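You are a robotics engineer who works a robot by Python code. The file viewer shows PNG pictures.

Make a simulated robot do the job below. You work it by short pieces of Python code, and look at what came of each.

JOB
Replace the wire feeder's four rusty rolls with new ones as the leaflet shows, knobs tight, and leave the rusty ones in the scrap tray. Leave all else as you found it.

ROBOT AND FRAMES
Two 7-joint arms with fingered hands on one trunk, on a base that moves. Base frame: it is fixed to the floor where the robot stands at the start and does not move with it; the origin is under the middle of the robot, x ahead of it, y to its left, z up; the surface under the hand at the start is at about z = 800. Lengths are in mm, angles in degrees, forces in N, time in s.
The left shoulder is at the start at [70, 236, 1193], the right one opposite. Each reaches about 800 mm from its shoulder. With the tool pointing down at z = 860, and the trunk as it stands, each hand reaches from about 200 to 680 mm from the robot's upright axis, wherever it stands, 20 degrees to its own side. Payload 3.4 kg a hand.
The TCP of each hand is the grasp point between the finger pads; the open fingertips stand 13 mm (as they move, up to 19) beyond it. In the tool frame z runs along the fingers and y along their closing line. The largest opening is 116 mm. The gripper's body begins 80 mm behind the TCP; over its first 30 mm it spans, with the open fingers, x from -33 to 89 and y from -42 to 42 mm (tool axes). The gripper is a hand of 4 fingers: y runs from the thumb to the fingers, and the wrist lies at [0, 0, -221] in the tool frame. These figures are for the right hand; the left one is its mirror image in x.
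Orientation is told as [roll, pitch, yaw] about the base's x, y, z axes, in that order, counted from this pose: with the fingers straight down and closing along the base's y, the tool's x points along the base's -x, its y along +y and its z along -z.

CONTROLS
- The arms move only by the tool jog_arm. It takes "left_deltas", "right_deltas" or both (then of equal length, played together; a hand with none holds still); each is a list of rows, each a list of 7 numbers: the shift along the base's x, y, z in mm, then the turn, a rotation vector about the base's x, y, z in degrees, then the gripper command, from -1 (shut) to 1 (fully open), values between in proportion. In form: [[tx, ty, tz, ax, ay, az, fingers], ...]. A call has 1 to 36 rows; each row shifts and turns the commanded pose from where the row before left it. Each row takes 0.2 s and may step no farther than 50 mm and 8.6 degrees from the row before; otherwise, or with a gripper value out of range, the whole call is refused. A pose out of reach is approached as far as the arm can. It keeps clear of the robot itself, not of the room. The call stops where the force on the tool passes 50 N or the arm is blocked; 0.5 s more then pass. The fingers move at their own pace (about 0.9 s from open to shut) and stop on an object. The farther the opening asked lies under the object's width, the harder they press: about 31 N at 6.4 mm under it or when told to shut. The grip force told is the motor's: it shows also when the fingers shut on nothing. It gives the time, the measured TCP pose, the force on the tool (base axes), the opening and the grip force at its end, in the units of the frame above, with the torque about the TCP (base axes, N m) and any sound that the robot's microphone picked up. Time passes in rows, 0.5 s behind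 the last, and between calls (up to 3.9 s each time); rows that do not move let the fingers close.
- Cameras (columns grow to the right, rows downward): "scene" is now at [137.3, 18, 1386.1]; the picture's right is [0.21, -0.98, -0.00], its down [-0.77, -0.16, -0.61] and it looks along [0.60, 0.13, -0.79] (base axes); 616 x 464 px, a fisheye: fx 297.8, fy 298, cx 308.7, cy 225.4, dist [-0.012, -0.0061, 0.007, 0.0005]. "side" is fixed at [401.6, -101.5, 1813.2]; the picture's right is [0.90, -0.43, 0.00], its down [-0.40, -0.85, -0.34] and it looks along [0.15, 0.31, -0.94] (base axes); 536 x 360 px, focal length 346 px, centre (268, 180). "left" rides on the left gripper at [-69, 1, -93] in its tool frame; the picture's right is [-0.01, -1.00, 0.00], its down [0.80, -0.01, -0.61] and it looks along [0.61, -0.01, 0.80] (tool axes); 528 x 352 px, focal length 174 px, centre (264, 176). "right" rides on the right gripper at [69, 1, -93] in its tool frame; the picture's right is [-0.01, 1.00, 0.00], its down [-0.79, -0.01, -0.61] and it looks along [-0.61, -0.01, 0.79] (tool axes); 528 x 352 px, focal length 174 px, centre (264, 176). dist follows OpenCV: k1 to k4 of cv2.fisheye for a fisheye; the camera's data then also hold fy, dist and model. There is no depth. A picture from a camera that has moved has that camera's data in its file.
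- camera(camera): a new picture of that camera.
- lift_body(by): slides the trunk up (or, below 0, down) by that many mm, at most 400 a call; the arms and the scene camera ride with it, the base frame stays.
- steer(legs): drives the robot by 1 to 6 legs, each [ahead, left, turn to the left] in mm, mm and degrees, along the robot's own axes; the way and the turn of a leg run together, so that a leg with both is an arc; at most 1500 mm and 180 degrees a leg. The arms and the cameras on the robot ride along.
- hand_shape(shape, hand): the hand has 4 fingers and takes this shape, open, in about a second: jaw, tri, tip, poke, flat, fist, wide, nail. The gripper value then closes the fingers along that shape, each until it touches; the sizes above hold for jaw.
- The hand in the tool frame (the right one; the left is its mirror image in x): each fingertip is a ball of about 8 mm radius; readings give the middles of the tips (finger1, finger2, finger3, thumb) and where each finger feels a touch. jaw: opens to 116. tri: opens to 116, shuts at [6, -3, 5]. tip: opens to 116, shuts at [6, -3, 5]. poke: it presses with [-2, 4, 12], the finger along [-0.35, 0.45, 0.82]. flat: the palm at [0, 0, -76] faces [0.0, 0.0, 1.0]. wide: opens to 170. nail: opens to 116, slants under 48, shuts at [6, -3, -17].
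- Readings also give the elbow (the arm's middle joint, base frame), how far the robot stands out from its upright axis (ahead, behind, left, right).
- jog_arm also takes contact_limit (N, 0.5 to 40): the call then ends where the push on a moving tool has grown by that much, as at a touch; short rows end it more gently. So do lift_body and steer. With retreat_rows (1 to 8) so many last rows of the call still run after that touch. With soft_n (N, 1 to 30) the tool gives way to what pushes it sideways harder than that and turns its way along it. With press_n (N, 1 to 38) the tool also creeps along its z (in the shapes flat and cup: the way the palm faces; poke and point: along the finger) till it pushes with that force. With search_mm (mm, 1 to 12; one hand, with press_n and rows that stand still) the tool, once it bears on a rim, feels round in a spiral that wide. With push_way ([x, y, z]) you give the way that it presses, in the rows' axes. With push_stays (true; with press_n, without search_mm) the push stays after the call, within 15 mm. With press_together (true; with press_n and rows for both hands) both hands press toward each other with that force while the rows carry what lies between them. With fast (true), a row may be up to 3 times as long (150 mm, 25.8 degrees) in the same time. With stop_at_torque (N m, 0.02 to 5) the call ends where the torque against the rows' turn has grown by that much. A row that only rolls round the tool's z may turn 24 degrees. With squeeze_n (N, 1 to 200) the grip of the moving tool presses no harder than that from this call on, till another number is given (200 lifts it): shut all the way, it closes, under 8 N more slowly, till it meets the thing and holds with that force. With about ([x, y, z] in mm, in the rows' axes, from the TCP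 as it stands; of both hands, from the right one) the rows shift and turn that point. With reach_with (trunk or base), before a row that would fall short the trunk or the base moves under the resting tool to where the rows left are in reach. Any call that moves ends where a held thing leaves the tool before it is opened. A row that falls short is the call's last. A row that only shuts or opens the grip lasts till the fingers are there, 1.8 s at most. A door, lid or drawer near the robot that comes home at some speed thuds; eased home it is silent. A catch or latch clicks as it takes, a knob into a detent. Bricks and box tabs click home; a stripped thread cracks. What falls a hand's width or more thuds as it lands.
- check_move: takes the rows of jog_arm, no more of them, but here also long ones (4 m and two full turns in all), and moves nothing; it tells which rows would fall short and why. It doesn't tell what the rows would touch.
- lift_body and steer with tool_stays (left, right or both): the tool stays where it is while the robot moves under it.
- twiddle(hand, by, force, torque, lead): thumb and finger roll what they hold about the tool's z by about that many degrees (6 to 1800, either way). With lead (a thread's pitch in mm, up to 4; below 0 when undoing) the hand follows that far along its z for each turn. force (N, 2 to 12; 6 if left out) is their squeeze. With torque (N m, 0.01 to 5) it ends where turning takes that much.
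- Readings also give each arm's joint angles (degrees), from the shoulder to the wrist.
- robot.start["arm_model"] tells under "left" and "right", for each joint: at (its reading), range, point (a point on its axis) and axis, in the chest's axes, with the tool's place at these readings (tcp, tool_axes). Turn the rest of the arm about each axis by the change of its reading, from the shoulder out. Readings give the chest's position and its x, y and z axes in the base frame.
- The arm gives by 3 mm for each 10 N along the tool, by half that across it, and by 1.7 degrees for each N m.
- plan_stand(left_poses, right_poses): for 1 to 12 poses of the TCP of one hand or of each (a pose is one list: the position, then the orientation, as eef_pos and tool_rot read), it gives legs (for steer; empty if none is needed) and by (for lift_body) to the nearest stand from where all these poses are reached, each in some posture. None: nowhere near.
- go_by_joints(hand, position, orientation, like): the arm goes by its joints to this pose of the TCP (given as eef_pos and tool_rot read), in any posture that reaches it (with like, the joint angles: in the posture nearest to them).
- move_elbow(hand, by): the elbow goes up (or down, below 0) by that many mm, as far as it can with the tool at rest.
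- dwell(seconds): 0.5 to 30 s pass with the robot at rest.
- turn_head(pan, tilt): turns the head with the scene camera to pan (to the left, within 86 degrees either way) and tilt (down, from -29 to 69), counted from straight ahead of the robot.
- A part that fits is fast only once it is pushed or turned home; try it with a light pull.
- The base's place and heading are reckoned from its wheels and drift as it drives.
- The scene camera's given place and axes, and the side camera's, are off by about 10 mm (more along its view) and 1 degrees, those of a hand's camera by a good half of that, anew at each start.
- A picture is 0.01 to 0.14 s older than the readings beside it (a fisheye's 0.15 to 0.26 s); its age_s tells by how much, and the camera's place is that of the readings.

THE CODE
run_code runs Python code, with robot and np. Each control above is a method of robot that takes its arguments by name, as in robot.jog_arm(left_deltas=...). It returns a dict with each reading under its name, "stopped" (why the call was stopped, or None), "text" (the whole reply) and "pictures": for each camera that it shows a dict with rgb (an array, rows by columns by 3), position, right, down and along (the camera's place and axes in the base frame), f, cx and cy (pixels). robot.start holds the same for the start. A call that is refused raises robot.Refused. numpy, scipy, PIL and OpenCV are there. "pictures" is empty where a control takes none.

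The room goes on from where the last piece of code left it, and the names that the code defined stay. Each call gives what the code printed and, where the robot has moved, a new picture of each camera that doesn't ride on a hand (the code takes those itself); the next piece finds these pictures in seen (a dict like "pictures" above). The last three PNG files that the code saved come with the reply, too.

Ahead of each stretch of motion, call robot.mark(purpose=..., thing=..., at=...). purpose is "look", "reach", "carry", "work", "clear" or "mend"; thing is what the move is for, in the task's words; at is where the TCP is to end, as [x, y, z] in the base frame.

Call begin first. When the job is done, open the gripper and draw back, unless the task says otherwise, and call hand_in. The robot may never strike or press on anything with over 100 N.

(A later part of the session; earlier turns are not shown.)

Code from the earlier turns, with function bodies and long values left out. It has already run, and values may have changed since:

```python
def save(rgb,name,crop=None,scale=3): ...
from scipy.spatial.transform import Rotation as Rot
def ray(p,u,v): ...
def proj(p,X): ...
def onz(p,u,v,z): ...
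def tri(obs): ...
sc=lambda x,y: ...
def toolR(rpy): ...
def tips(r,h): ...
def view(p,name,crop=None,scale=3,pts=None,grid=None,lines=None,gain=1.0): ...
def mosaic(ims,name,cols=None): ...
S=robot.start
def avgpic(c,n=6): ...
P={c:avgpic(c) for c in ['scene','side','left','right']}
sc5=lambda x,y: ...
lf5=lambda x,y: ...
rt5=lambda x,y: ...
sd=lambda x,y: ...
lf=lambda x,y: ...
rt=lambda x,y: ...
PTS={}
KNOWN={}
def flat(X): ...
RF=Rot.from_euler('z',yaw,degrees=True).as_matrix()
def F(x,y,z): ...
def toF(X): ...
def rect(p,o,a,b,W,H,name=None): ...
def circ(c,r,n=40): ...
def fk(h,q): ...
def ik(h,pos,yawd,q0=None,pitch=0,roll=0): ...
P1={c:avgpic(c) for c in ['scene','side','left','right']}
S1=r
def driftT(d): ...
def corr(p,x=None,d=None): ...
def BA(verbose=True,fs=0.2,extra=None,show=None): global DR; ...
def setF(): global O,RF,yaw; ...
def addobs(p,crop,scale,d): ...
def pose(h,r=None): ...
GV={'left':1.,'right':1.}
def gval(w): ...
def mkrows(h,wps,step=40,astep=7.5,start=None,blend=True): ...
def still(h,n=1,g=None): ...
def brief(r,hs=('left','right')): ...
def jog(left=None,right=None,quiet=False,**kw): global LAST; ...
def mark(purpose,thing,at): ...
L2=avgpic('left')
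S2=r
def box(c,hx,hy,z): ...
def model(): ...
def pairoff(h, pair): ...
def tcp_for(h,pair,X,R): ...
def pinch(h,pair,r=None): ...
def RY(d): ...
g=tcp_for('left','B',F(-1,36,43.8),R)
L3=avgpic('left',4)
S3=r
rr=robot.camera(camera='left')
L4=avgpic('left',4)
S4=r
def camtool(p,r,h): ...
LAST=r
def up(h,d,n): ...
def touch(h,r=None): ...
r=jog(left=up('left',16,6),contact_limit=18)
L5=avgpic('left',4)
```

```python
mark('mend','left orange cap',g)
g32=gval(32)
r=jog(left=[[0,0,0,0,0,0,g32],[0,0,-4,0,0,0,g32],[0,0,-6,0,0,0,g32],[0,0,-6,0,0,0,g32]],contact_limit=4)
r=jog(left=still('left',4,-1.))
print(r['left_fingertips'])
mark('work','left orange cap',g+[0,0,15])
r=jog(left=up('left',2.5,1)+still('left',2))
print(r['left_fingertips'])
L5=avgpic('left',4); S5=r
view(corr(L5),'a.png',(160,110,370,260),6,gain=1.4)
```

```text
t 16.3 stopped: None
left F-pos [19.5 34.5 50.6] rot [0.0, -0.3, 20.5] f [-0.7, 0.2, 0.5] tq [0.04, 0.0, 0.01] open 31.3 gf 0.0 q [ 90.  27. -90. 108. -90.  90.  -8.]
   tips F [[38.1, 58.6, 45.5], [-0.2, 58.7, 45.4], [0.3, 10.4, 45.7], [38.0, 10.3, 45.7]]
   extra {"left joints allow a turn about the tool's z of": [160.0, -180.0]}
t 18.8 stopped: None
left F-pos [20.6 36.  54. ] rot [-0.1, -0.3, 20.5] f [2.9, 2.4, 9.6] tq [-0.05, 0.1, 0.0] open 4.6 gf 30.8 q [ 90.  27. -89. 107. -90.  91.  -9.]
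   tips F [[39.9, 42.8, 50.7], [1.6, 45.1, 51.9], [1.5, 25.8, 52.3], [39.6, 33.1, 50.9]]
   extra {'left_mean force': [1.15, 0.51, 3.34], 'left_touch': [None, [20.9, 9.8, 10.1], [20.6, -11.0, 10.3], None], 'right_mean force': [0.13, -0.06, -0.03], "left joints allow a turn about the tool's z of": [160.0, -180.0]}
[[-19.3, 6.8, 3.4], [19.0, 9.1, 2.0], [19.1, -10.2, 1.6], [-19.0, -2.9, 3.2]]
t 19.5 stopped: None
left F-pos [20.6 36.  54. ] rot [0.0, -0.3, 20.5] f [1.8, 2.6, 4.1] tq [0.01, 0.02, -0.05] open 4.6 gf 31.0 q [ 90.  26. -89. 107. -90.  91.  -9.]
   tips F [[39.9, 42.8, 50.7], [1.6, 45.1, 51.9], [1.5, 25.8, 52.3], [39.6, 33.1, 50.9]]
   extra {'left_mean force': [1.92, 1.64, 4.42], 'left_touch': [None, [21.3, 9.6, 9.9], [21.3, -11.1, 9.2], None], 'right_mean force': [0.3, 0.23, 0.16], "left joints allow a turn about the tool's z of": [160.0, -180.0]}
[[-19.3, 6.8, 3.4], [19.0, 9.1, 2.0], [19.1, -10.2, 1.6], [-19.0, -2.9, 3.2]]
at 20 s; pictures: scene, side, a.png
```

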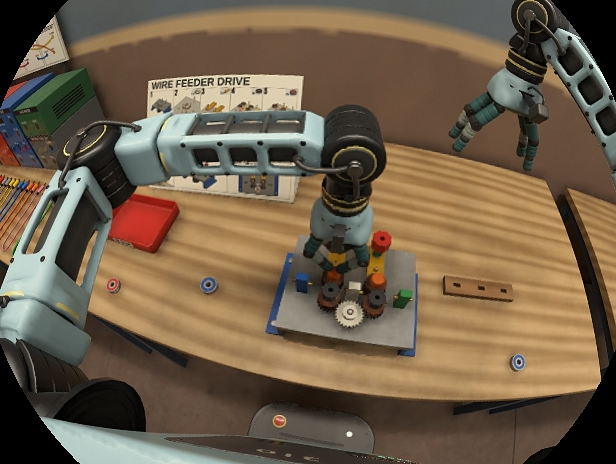

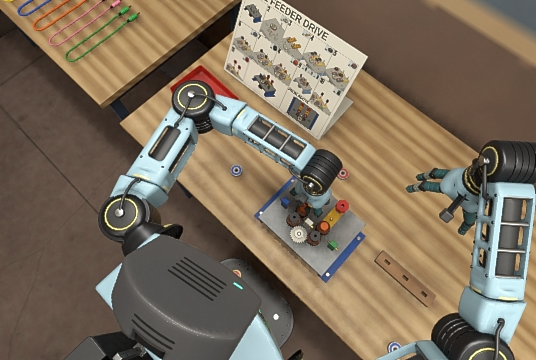

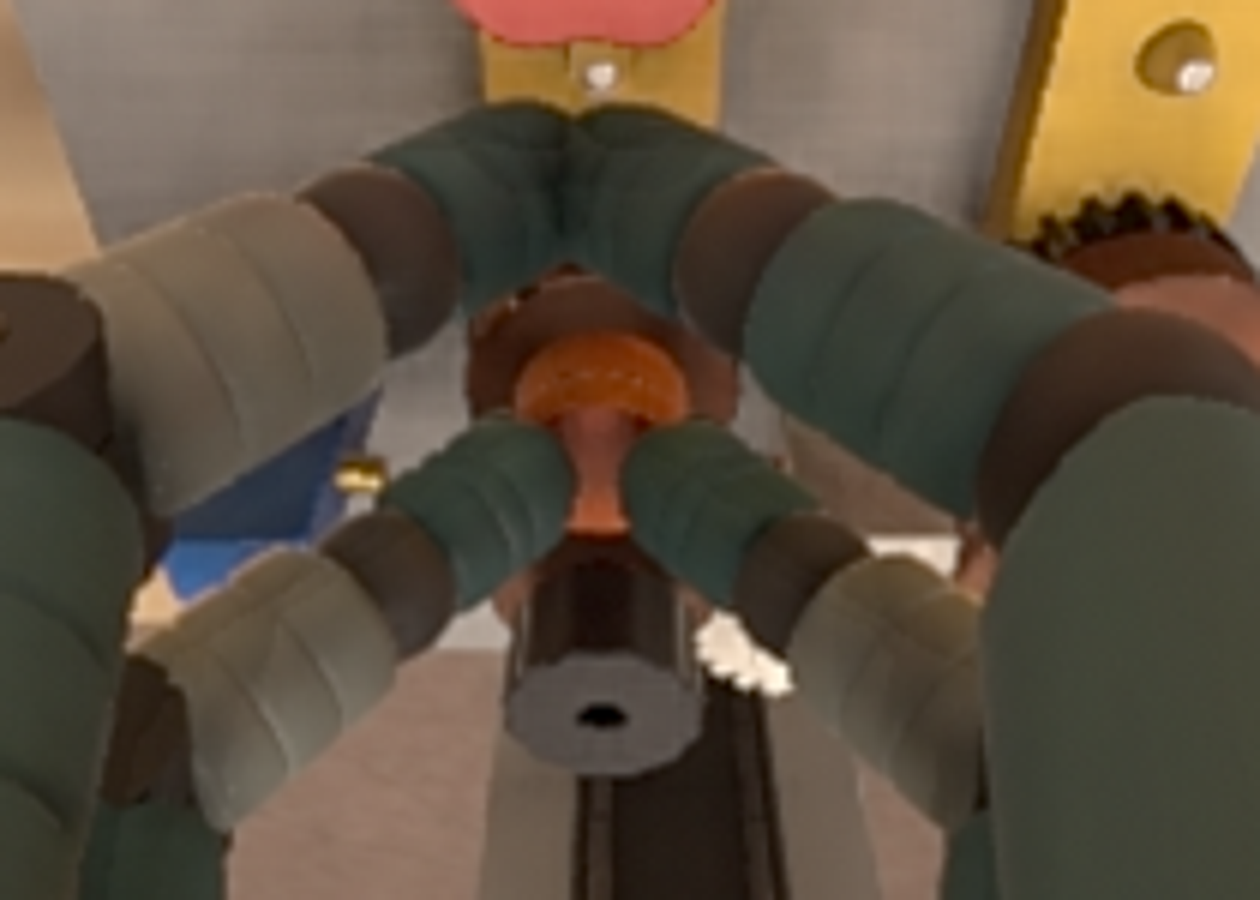

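```python
mark('mend','left orange cap',g-[0,0,4])
g27=gval(27)
r=jog(left=still('left',1,g27),quiet=True)
d=RF@np.array([-1.2,0.3,0])
r=jog(left=[[d[0],d[1],-4,0,0,0,g27]]+[[0,0,-1.5,0,0,0,g27]]*5,contact_limit=3)
print(r['left_fingertips'],r['text'][:400])
L5=avgpic('left',4); S5=r
view(corr(L5),'a.png',(160,110,370,260),6,gain=1.4,pts=tips(r,'left'))
```

```text
t 23.1 stopped: None
left F-pos [18.3 35.1 42.7] rot [0.0, -0.3, 20.5] f [-0.3, 0.3, 1.3] tq [-0.01, 0.03, 0.03] open 27.0 gf 0.1 q [ 89.  26. -90. 108. -91.  90.  -8.]
   tips F [[37.3, 55.1, 39.1], [-1.7, 57.4, 37.4], [-0.3, 13.8, 37.9], [36.6, 13.3, 38.1]]
   extra {'left_touch': [None, [18.4, 18.0, 11.1], None, None], "left joints allow a turn about the tool's z of": [160.0, -180.0]}
[[-19.0, 20.0, 3.7], [20.0, 22.4, 5.2], [18.7, -21.2, 4.7], [-18.2, -21.8, 4.7]] clock: 23.1
left_eef_pos: [613.2, 82.9, 915.2]
left_tool_rot: [0.0, -0.3, 20.5]
left_force: [-0.3, 0.3, 1.3]
left_torque: [-0.01, 0.03, 0.03]
left_opening: 27.0
left_gripper_force: 0.1
left_shape: tip
left_fingertips: [[-19.0, 20.0, 3.7], [20.0, 22.4, 5.2], [18.7, -21.2, 4.7], [-18.2, -21.8, 4.7]]
left_touch: [-, [18.4, 18.0, 11.1], -, -]
left_joint angles: [89.2, 26.4, -90.3, 107.6, -91.2, 89.6,
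at 23 s; pictures: scene, side, a.png
```

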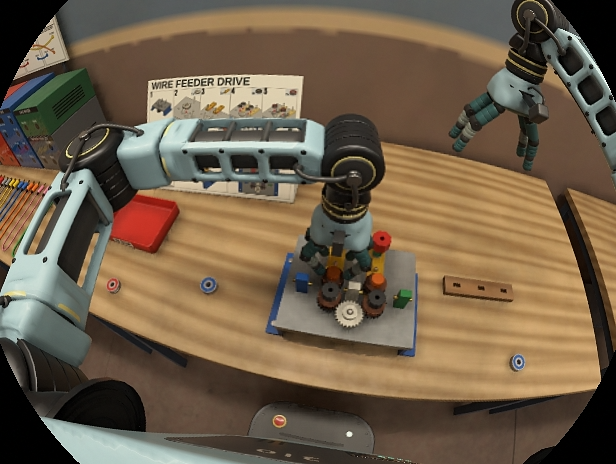

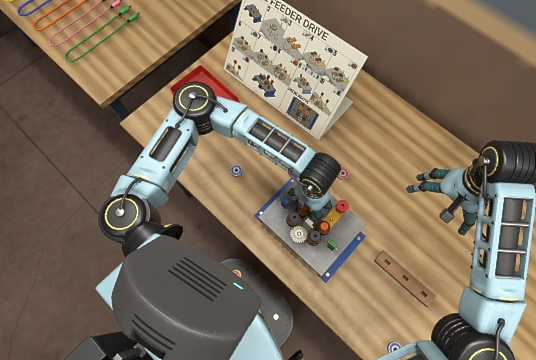

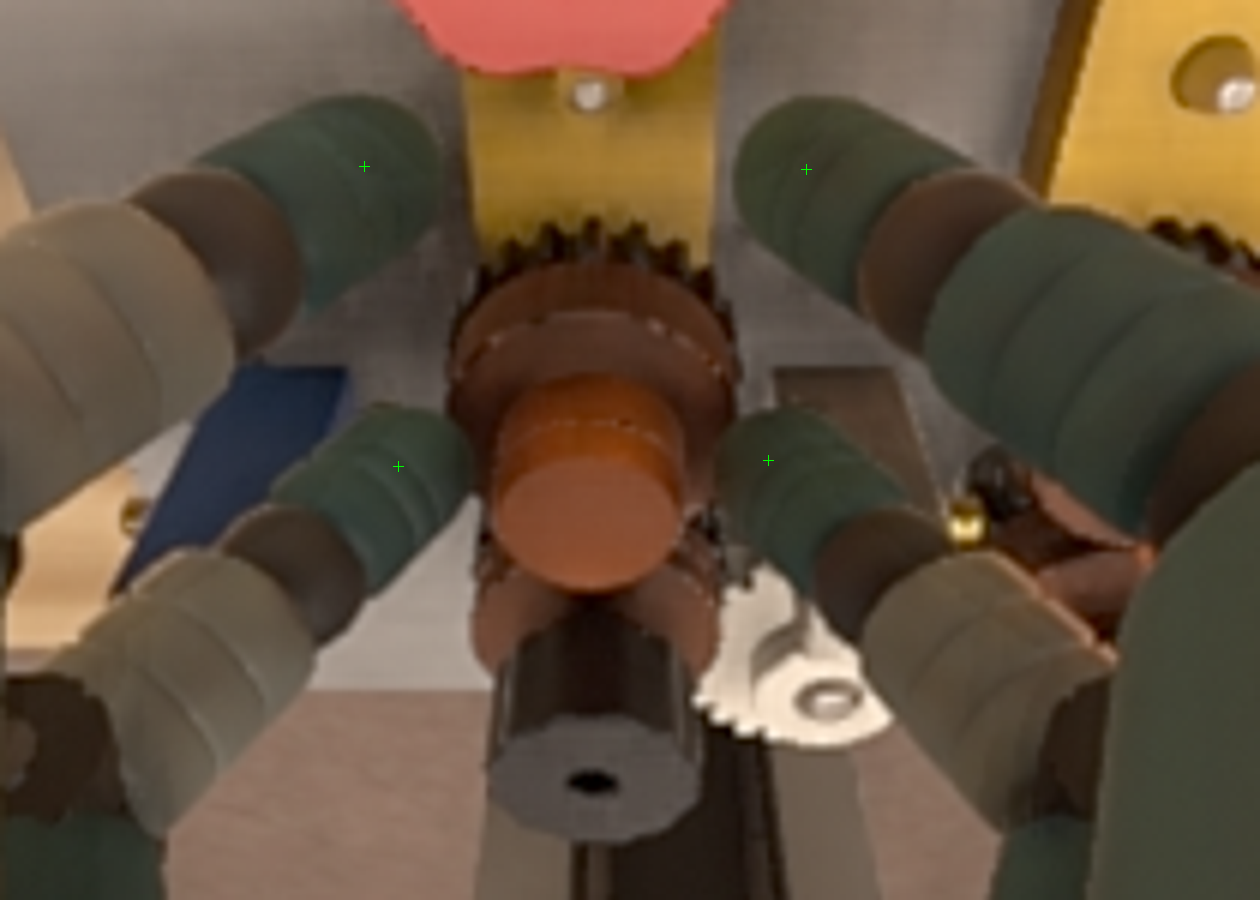

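```python
r=jog(left=[[0,0,0.8,0,0,0,gval(18)]]+still('left',3,-1.))
print(r['left_fingertips'])
mark('work','left orange cap',g+[0,0,12])
r=jog(left=up('left',3,1)+still('left',2))
print(r['left_fingertips'])
L5=avgpic('left',4); S5=r
view(corr(L5),'a.png',(160,110,370,260),6,gain=1.4)
```

```text
t 29.1 stopped: None
left F-pos [18.2 35.1 42.8] rot [0.0, -0.2, 20.5] f [0.1, 0.3, 0.9] tq [0.02, 0.0, 0.02] open 18.7 gf 31.5 q [ 89.  26. -90. 108. -91.  90.  -8.]
   tips F [[36.6, 36.9, 45.0], [-0.8, 52.4, 38.7], [-1.2, 18.0, 38.6], [37.6, 27.2, 42.2]]
   extra {'left_mean force': [0.22, -0.08, 1.88], 'left_touch': [None, [18.4, 16.9, 12.2], [19.0, -16.7, 11.3], None], 'right_mean force': [-0.09, -0.26, -0.49], "left joints allow a turn about the tool's z of": [160.0, -180.0]}
[[-18.4, 1.8, -2.1], [19.0, 17.3, 4.1], [19.5, -17.1, 4.2], [-19.4, -7.9, 0.7]]
t 29.9 stopped: None
left F-pos [18.4 34.4 44.4] rot [0.1, -0.3, 20.5] f [-0.1, -0.6, -7.2] tq [0.08, -0.15, 0.02] open 18.6 gf 31.2 q [ 89.  26. -90. 108. -91.  90.  -8.]
   tips F [[36.8, 36.2, 46.6], [-0.6, 51.7, 40.3], [-1.1, 17.3, 40.1], [37.8, 26.5, 43.8]]
   extra {'left_mean force': [0.0, -0.19, -5.92], 'left_touch': [None, [19.5, 17.1, 11.9], [19.2, -16.9, 11.1], None], 'right_mean force': [-0.43, 0.24, -0.33], "left joints allow a turn about the tool's z of": [160.0, -180.0]}
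[[-18.4, 1.8, -2.1], [19.0, 17.3, 4.1], [19.5, -17.1, 4.2], [-19.4, -7.9, 0.7]]
at 31 s; pictures: scene, side, a.png
```

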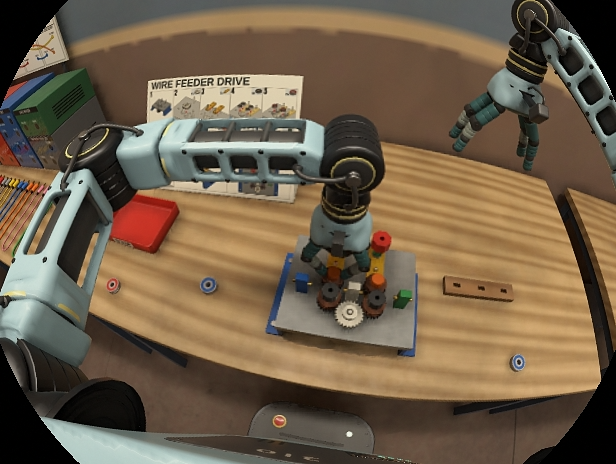

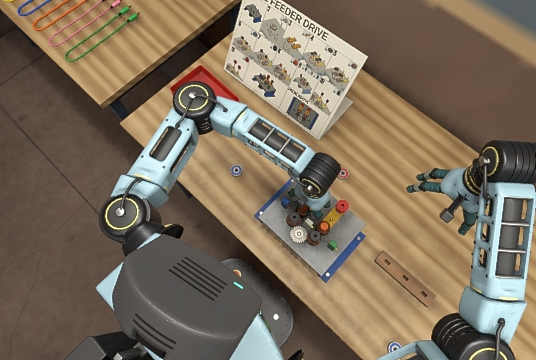

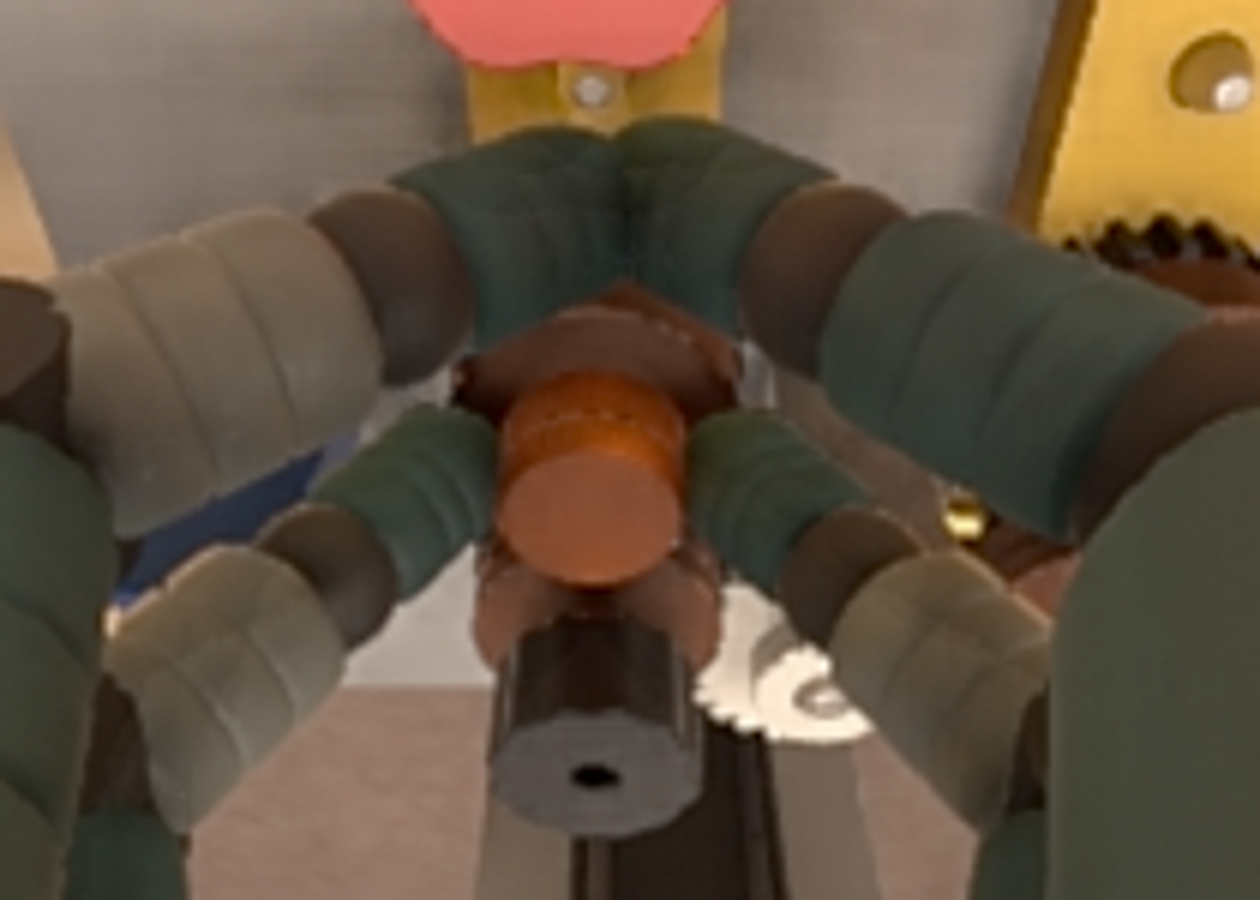

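```python
r=jog(left=up('left',7,5)+still('left',2),contact_limit=18)
print(r['left_fingertips'],r['text'][-300:])
L5=avgpic('left',4); S5=r
view(corr(L5),'a.png',(160,110,370,260),6,gain=1.4)
```

```text
t 34.3 stopped: None
left F-pos [18.2 33.3 51.9] rot [0.1, -0.2, 20.5] f [-1.4, -1.3, -0.5] tq [0.01, 0.02, 0.0] open 18.5 gf 31.0 q [ 90.  26. -90. 108. -90.  90.  -8.]
   tips F [[36.6, 35.1, 54.1], [-0.8, 50.6, 47.8], [-1.3, 16.2, 47.6], [37.6, 25.4, 51.3]]
   extra {'left_mean force': [-0.31, -0.31, -1.08], 'left_touch': [None, [18.1, 16.5, 12.9], [19.0, -17.4, 11.2], None], 'right_mean force': [0.2, -0.14, -0.12], "left joints allow a turn about the tool's z of": [160.0, -180.0], 'heard': 'pop'}
[[-18.4, 1.8, -2.1], [19.0, 17.3, 4.1], [19.5, -17.1, 4.2], [-19.4, -7.9, 0.7]] 0]
trunk travel left (down, up): [-651.0, 289.0]
robot x, y, heading: [244.6, -92.0, 20.0]
stands out: [600.0, 263.0, 386.0, 419.0]
chest position: [247.2, -89.6, 1143.9]
chest axes: [[0.9398, 0.3417, -0.0033], [-0.3417, 0.9398, 0.0004], [0.0032, 0.0007, 1.0]]
head pan, tilt: [12.0, 51.9]
heard: pop
at 35 s; pictures: scene, side, a.png
```

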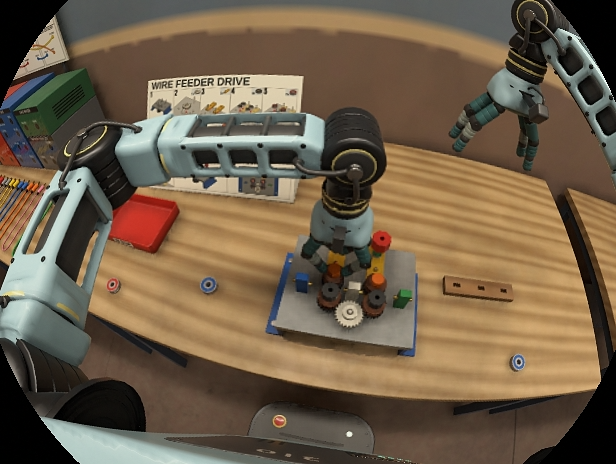

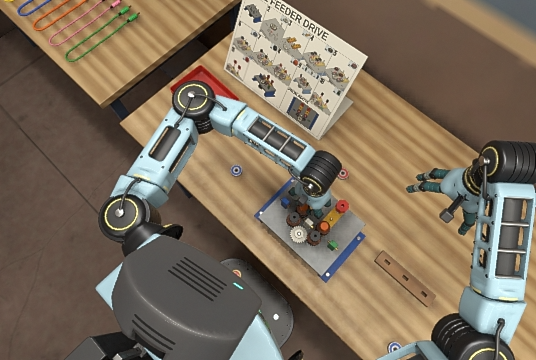

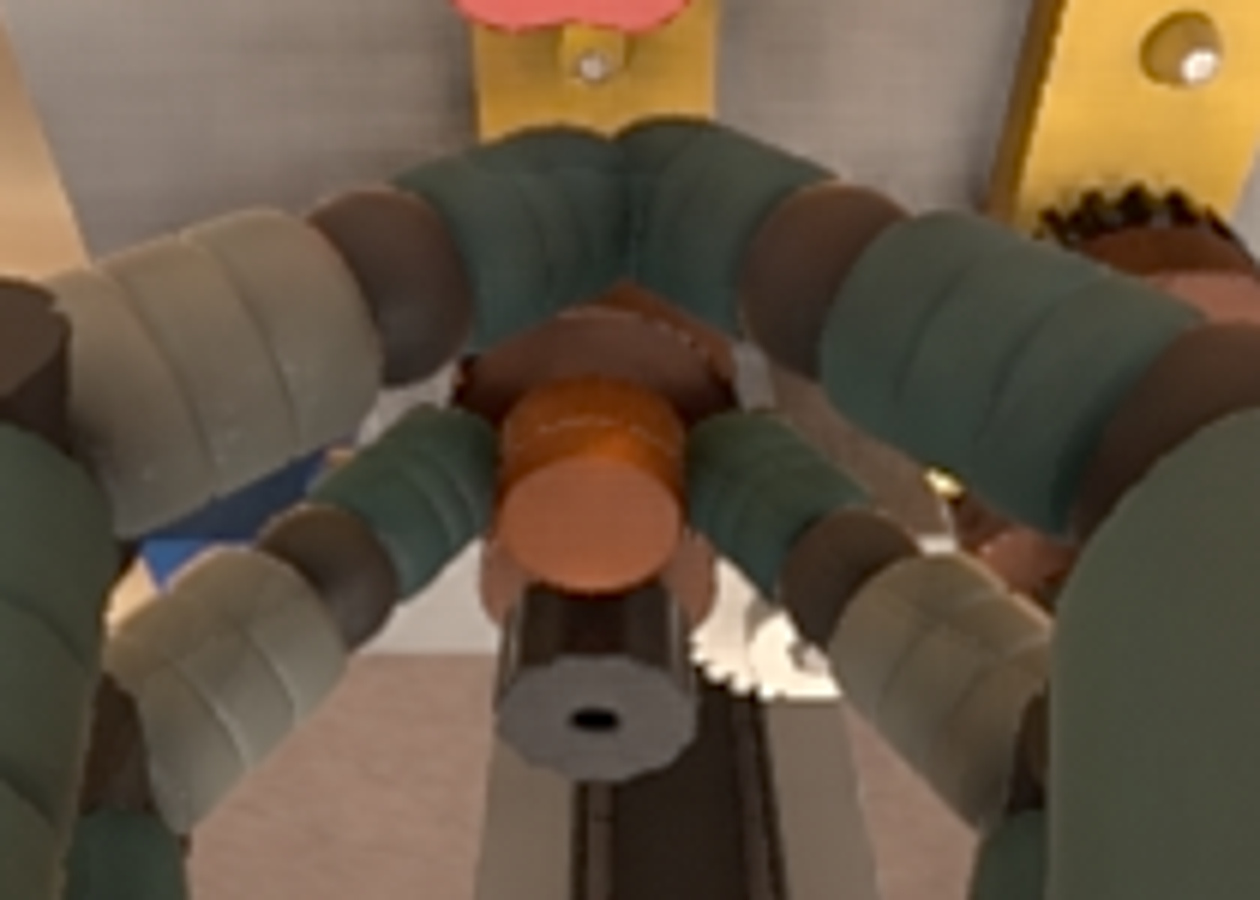

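```python
SC3=avgpic('scene',8)
view(corr(SC3),'a.png',(285,235,405,325),11,gain=1.6)
SD3=avgpic('side',8)
view(corr(SD3),'b.png',(270,175,360,255),12,gain=1.6)
view(corr(L5),'c.png',(215,140,305,230),12,gain=1.9)
```

```text
at 41 s; pictures: a.png, b.png, c.png
```

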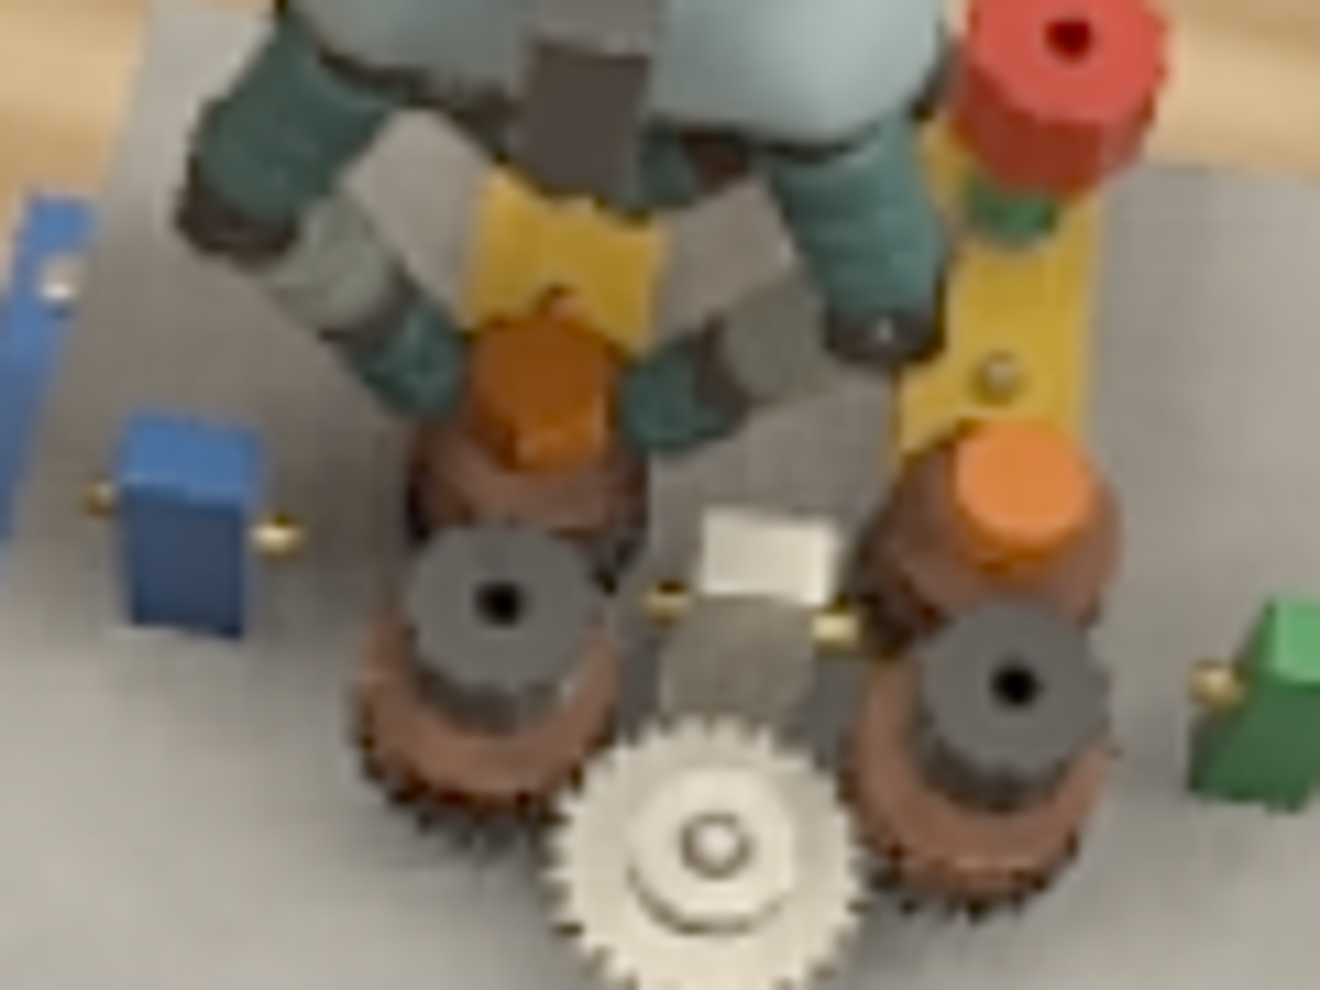

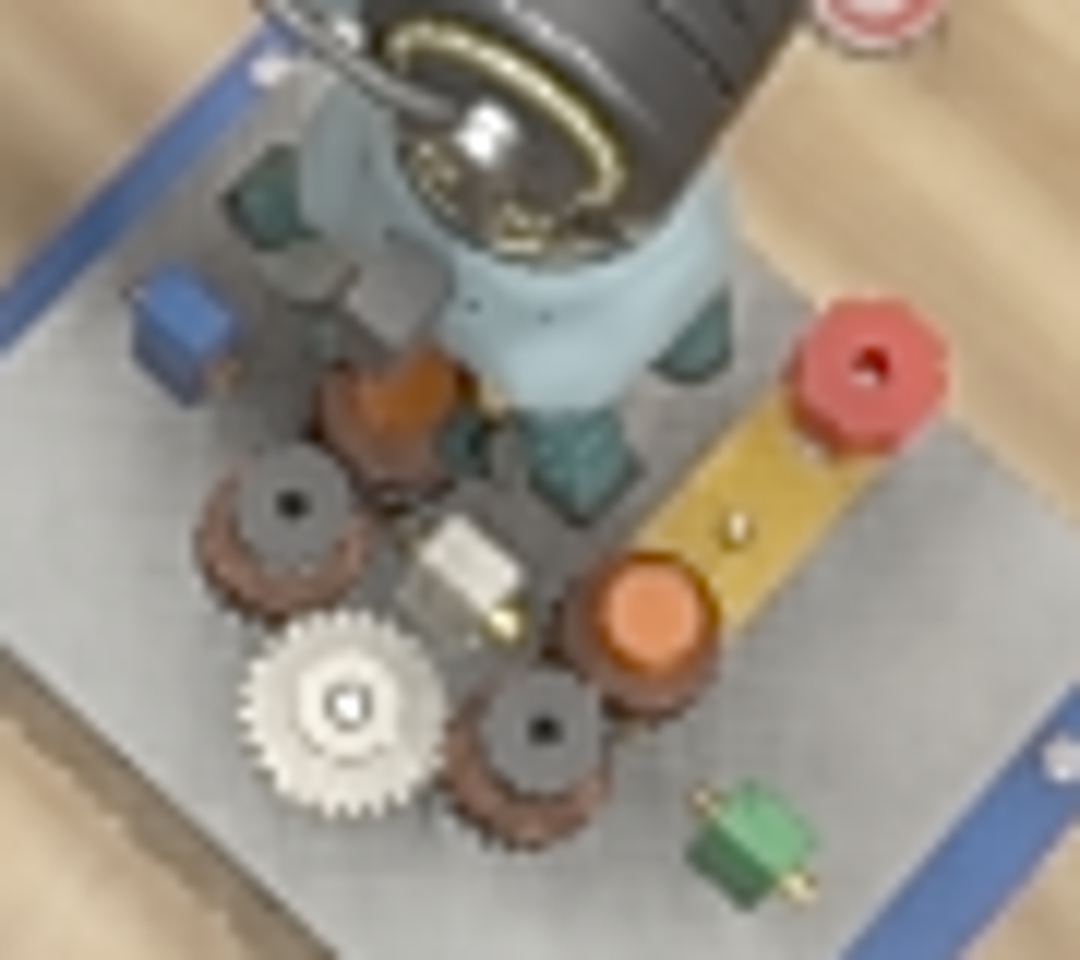

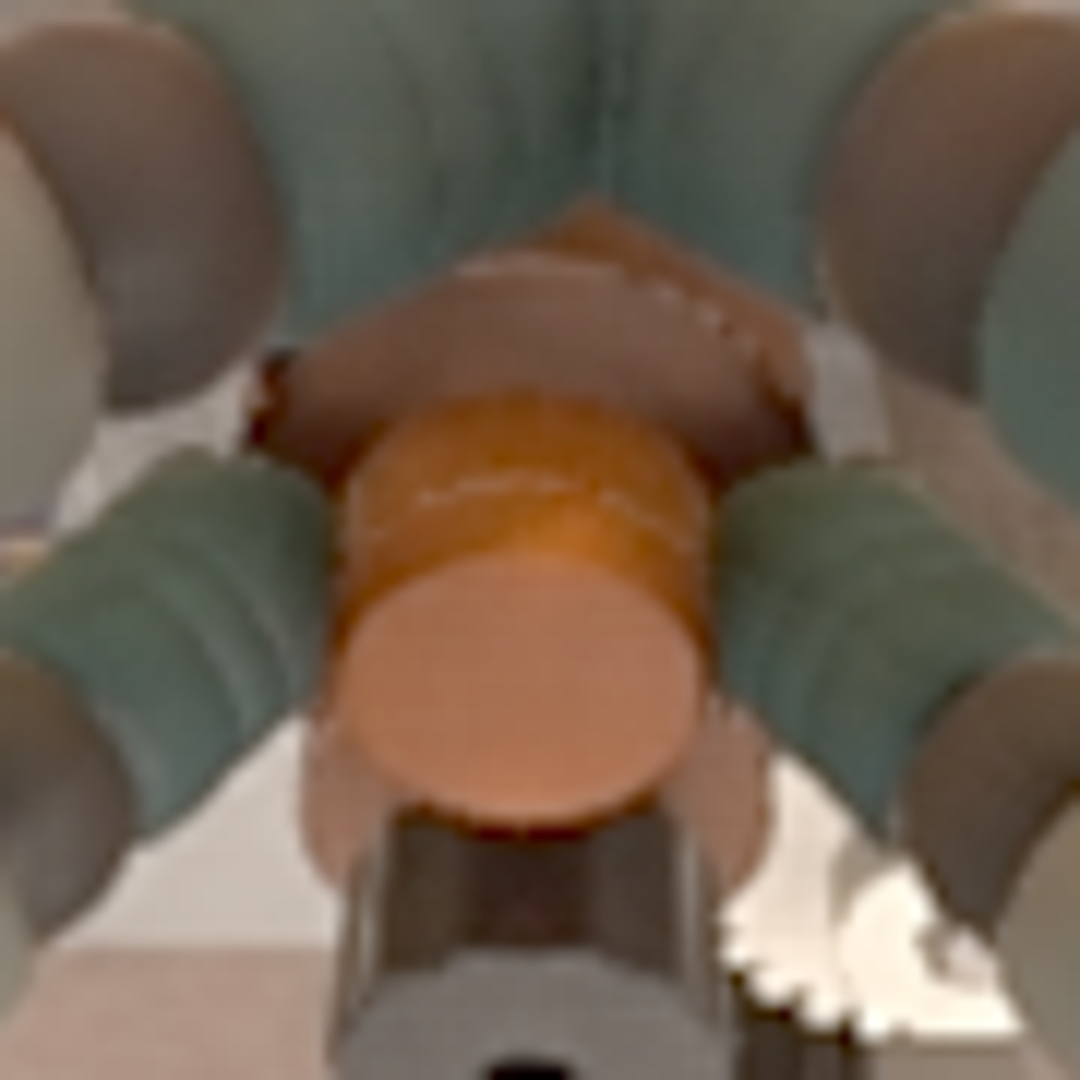

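```python
mark('carry','left orange cap',pose('left')[0]+[0,0,26])
r=jog(left=up('left',26,7)+still('left',3),contact_limit=8)
print(r['left_fingertips'])
L6=avgpic('left',4); S6=r
view(corr(L6),'a.png',(160,70,370,240),6,gain=1.6)
SC3=avgpic('scene',8)
view(corr(SC3),'b.png',(285,235,405,325),11,gain=1.6)
```

```text
t 43.6 stopped: None
left F-pos [17.4 34.2 77. ] rot [0.1, -0.2, 20.5] f [-0.5, -1.0, -0.5] tq [-0.01, -0.01, -0.01] open 18.5 gf 30.9 q [ 92.  26. -87. 107. -87.  93.  -8.]
   tips F [[35.8, 36.1, 79.2], [-1.6, 51.5, 72.9], [-2.1, 17.1, 72.7], [36.8, 26.4, 76.4]]
   extra {'left_mean force': [-0.11, -0.26, -0.81], 'left_touch': [None, [19.7, 17.0, 12.0], [19.0, -17.3, 11.2], None], 'right_mean force': [-0.01, -0.08, 0.07], "left joints allow a turn about the tool's z of": [160.0, -180.0]}
[[-18.4, 1.8, -2.1], [19.0, 17.3, 4.1], [19.5, -17.1, 4.2], [-19.4, -7.9, 0.7]]
at 47 s; pictures: scene, side, a.png, b.png
```

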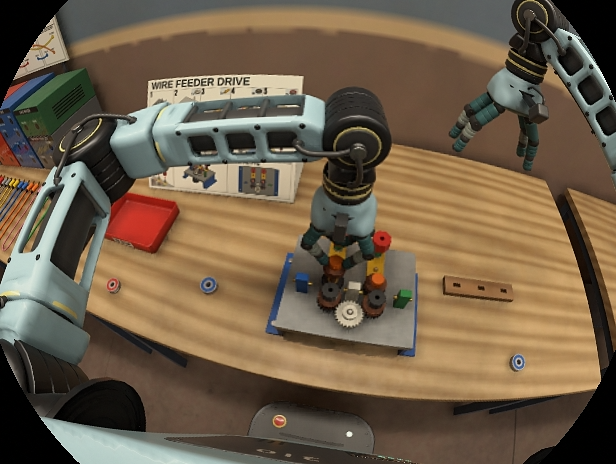

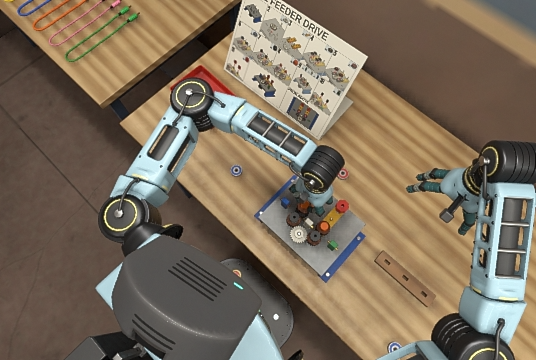

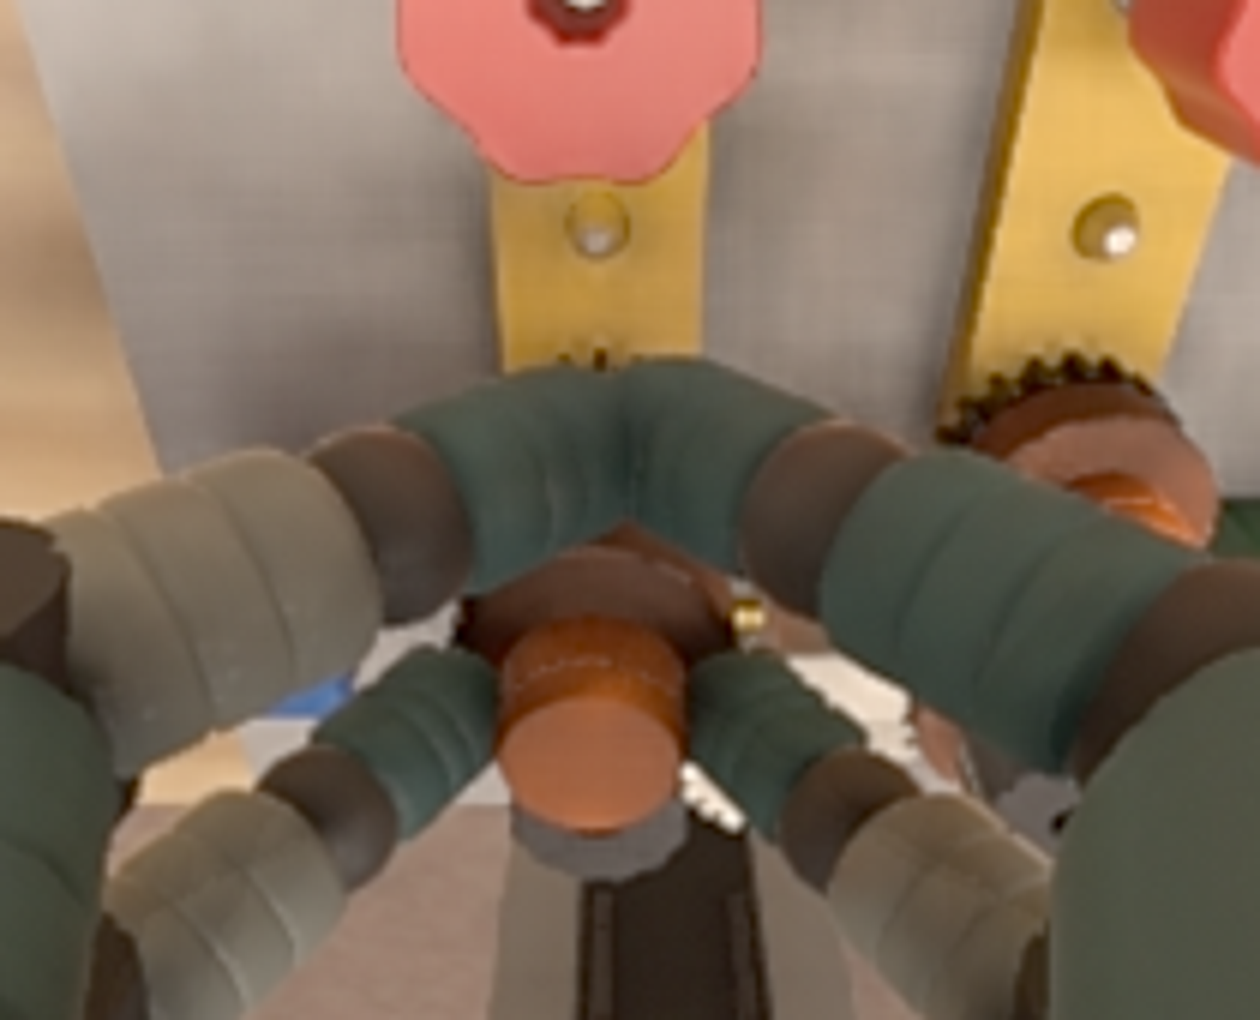

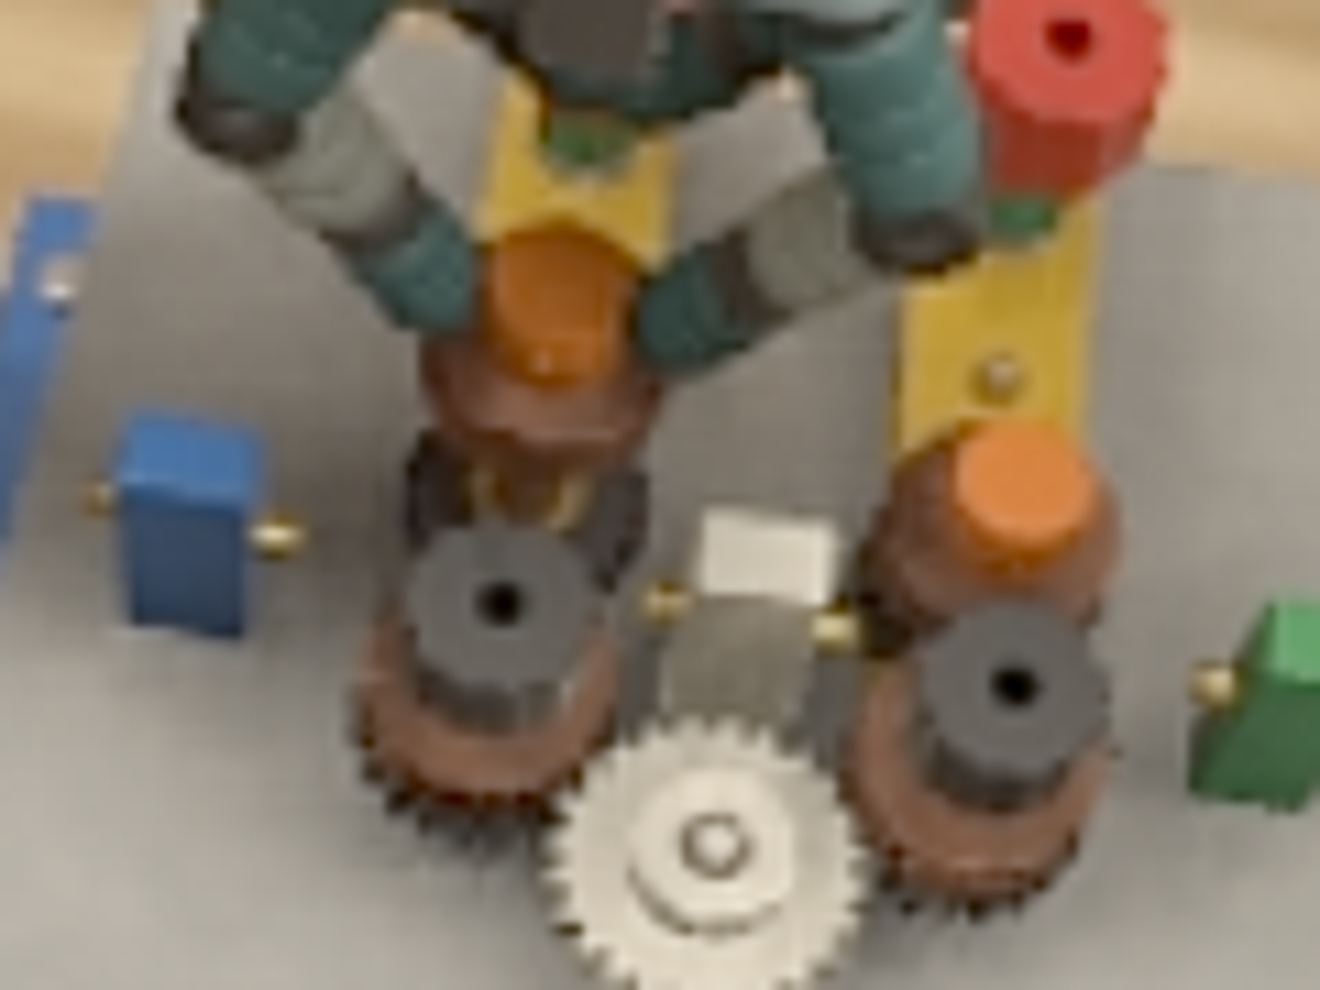

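```python
# mean camera-in-tool poses from the readings so far
CT={}
def meancam(lst,h):
    ps,As=zip(*[camtool(p,r_,h) for p,r_ in lst]); return np.mean(ps,0),Rot.from_matrix(np.array(As)).mean().as_matrix()
CT['left']=meancam([(P['left'],S),(P1['left'],S1),(L2,S2),(L3,S3),(L4,S4),(L5,S5),(L6,S6)],'left')
CT['right']=meancam([(P['right'],S),(P1['right'],S1)],'right')
print(CT)
CT['left']=(np.array([-69.2,0.6,-93.2]),CT['left'][1]); CT['right']=(np.array([69.5,0.6,-93.]),CT['right'][1])
def toolcam(h,p=None):
    """the hand camera, calibrated, in tool coordinates"""
    pos,A=CT[h]; q=dict(cam=h,position=pos,right=A[:,0],down=A[:,1],along=A[:,2],f=174.1,cx=264.,cy=176.)
    q=corr(q)
    if p is not None: q['rgb']=p['rgb']
    return q
KNOWN['orL']=(np.array([0,0,916.7]),np.array([1e4,1e4,0.3]))
for p in (L3,L4): p['sig']=1.5
addobs(L3,(0,0),2.7,dict(plBL=(326,30),plBR=(1400,30),rdL=(683,203),rdR=(1199,206),pinR=(974,331),pinL=(697,331),bkL=(698,631),gear=(802,598),blueL=(185,397)))
BA(extra=flat,verbose=False)
for n in PTS: print(n,toF(PTS[n]))
tc=toolcam('left',L6)
view(tc,'a.png',(215,140,305,230),12,gain=1.7,lines=[circ([19.2,0.1,-0.3],11),circ([19.2,0.1,11.7],18),circ([19.2,0.1,11.7],11)],pts=np.array(S6['left_fingertips']))
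C1={c:corr(P1[c]) for c in P1}
for z in (828,818):
  print([toF(onz(C1['left'],u/2.5,v/2.5,z)) for u,v in[(64,170),(374,168),(430,358),(190,358)]])
  print([toF(onz(C1['scene'],u/2.3,v/2.3,z)) for u,v in[(286,443),(411,466),(362,572),(223,527)]])
```

```text
{'left': (array([-69.2,   0.5, -93.4]), array([[-0. ,  0.8,  0.6],
       [-1. , -0. , -0. ],
       [ 0. , -0.6,  0.8]])), 'right': (array([ 71.6,  -0.2, -92.5]), array([[-0. , -0.8, -0.6],
       [ 1. , -0. , -0. ],
       [ 0. , -0.6,  0.8]]))}
cost 75.2 dy,dz [0.5 1.2] drift [4.86, -3.2, -0.89]
scene [-11.8, -8.92, 14.53, 0.43, 0.5, -0.14, 0.1]
side [0.44, -1.15, 7.9, -0.15, -0.16, -0.03, 0.1]
left [3.75, 0.14, 10.59, -0.26, -0.41, 0.51, 0.12]
right [-1.67, -2.01, 5.17, 0.14, -0.75, 0.05, -0.12]
O [608.4  43.5 869.6] yaw 20.37
bkL [-38.4  36.1  56.2]
bkR [-38.5 -35.8  56.4]
orL [-0.8 35.9 47.1]
orR [ -0.6 -35.8  47.2]
rdL [69.6 35.6 61.9]
rdR [ 69.6 -35.8  61.9]
gear [-57.1   0.1  29.9]
white [-19.9   0.1  48.2]
plFL [-93.8 114.4  -0.2]
plFR [ -94.6 -114.4    0.3]
plBR [  94.5 -114.2   -0.3]
plBL [ 93.9 114.2   0.1]
boltFL [-69.1 128.1 -60.1]
boltBL [ 69.8 127.9 -60.2]
boltFR [ -70.4 -128.2  -60.2]
boltBR [  69.6 -127.7  -60.2]
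slot1 [  70.2 -227.2  -55.8]
slot2 [  70.4 -289.5  -55.8]
slot3 [  70.5 -351.1  -55.8]
redB [193.3  32.7 -58.1]
blueL [-24.1 277.1 -58.3]
redL [-89.6 506.7 -58.3]
blueR [ -93.4 -376.2  -58.5]
leafBR [229.9 159.6 -63.7]
pinL [35.9 35.9 15.4]
pinR [ 35.9 -36.2  16.3]
[array([159.6, 630. , -41.6]), array([159. , 423.4, -41.6]), array([ 19.9, 432.2, -41.6]), array([ 21.7, 638.1, -41.6])]
[array([160.3, 628.9, -41.6]), array([156. , 434.3, -41.6]), array([ 18.9, 421.6, -41.6]), array([ 27.9, 638.8, -41.6])]
[array([158.6, 641.6, -51.6]), array([158. , 429. , -51.6]), array([ 14.9, 438. , -51.6]), array([ 16.7, 650. , -51.6])]
[array([168.3, 640.7, -51.6]), array([163.9, 442.3, -51.6]), array([ 24. , 429.3, -51.6]), array([ 33.2, 650.9, -51.6])]
at 47 s; pictures: a.png
```

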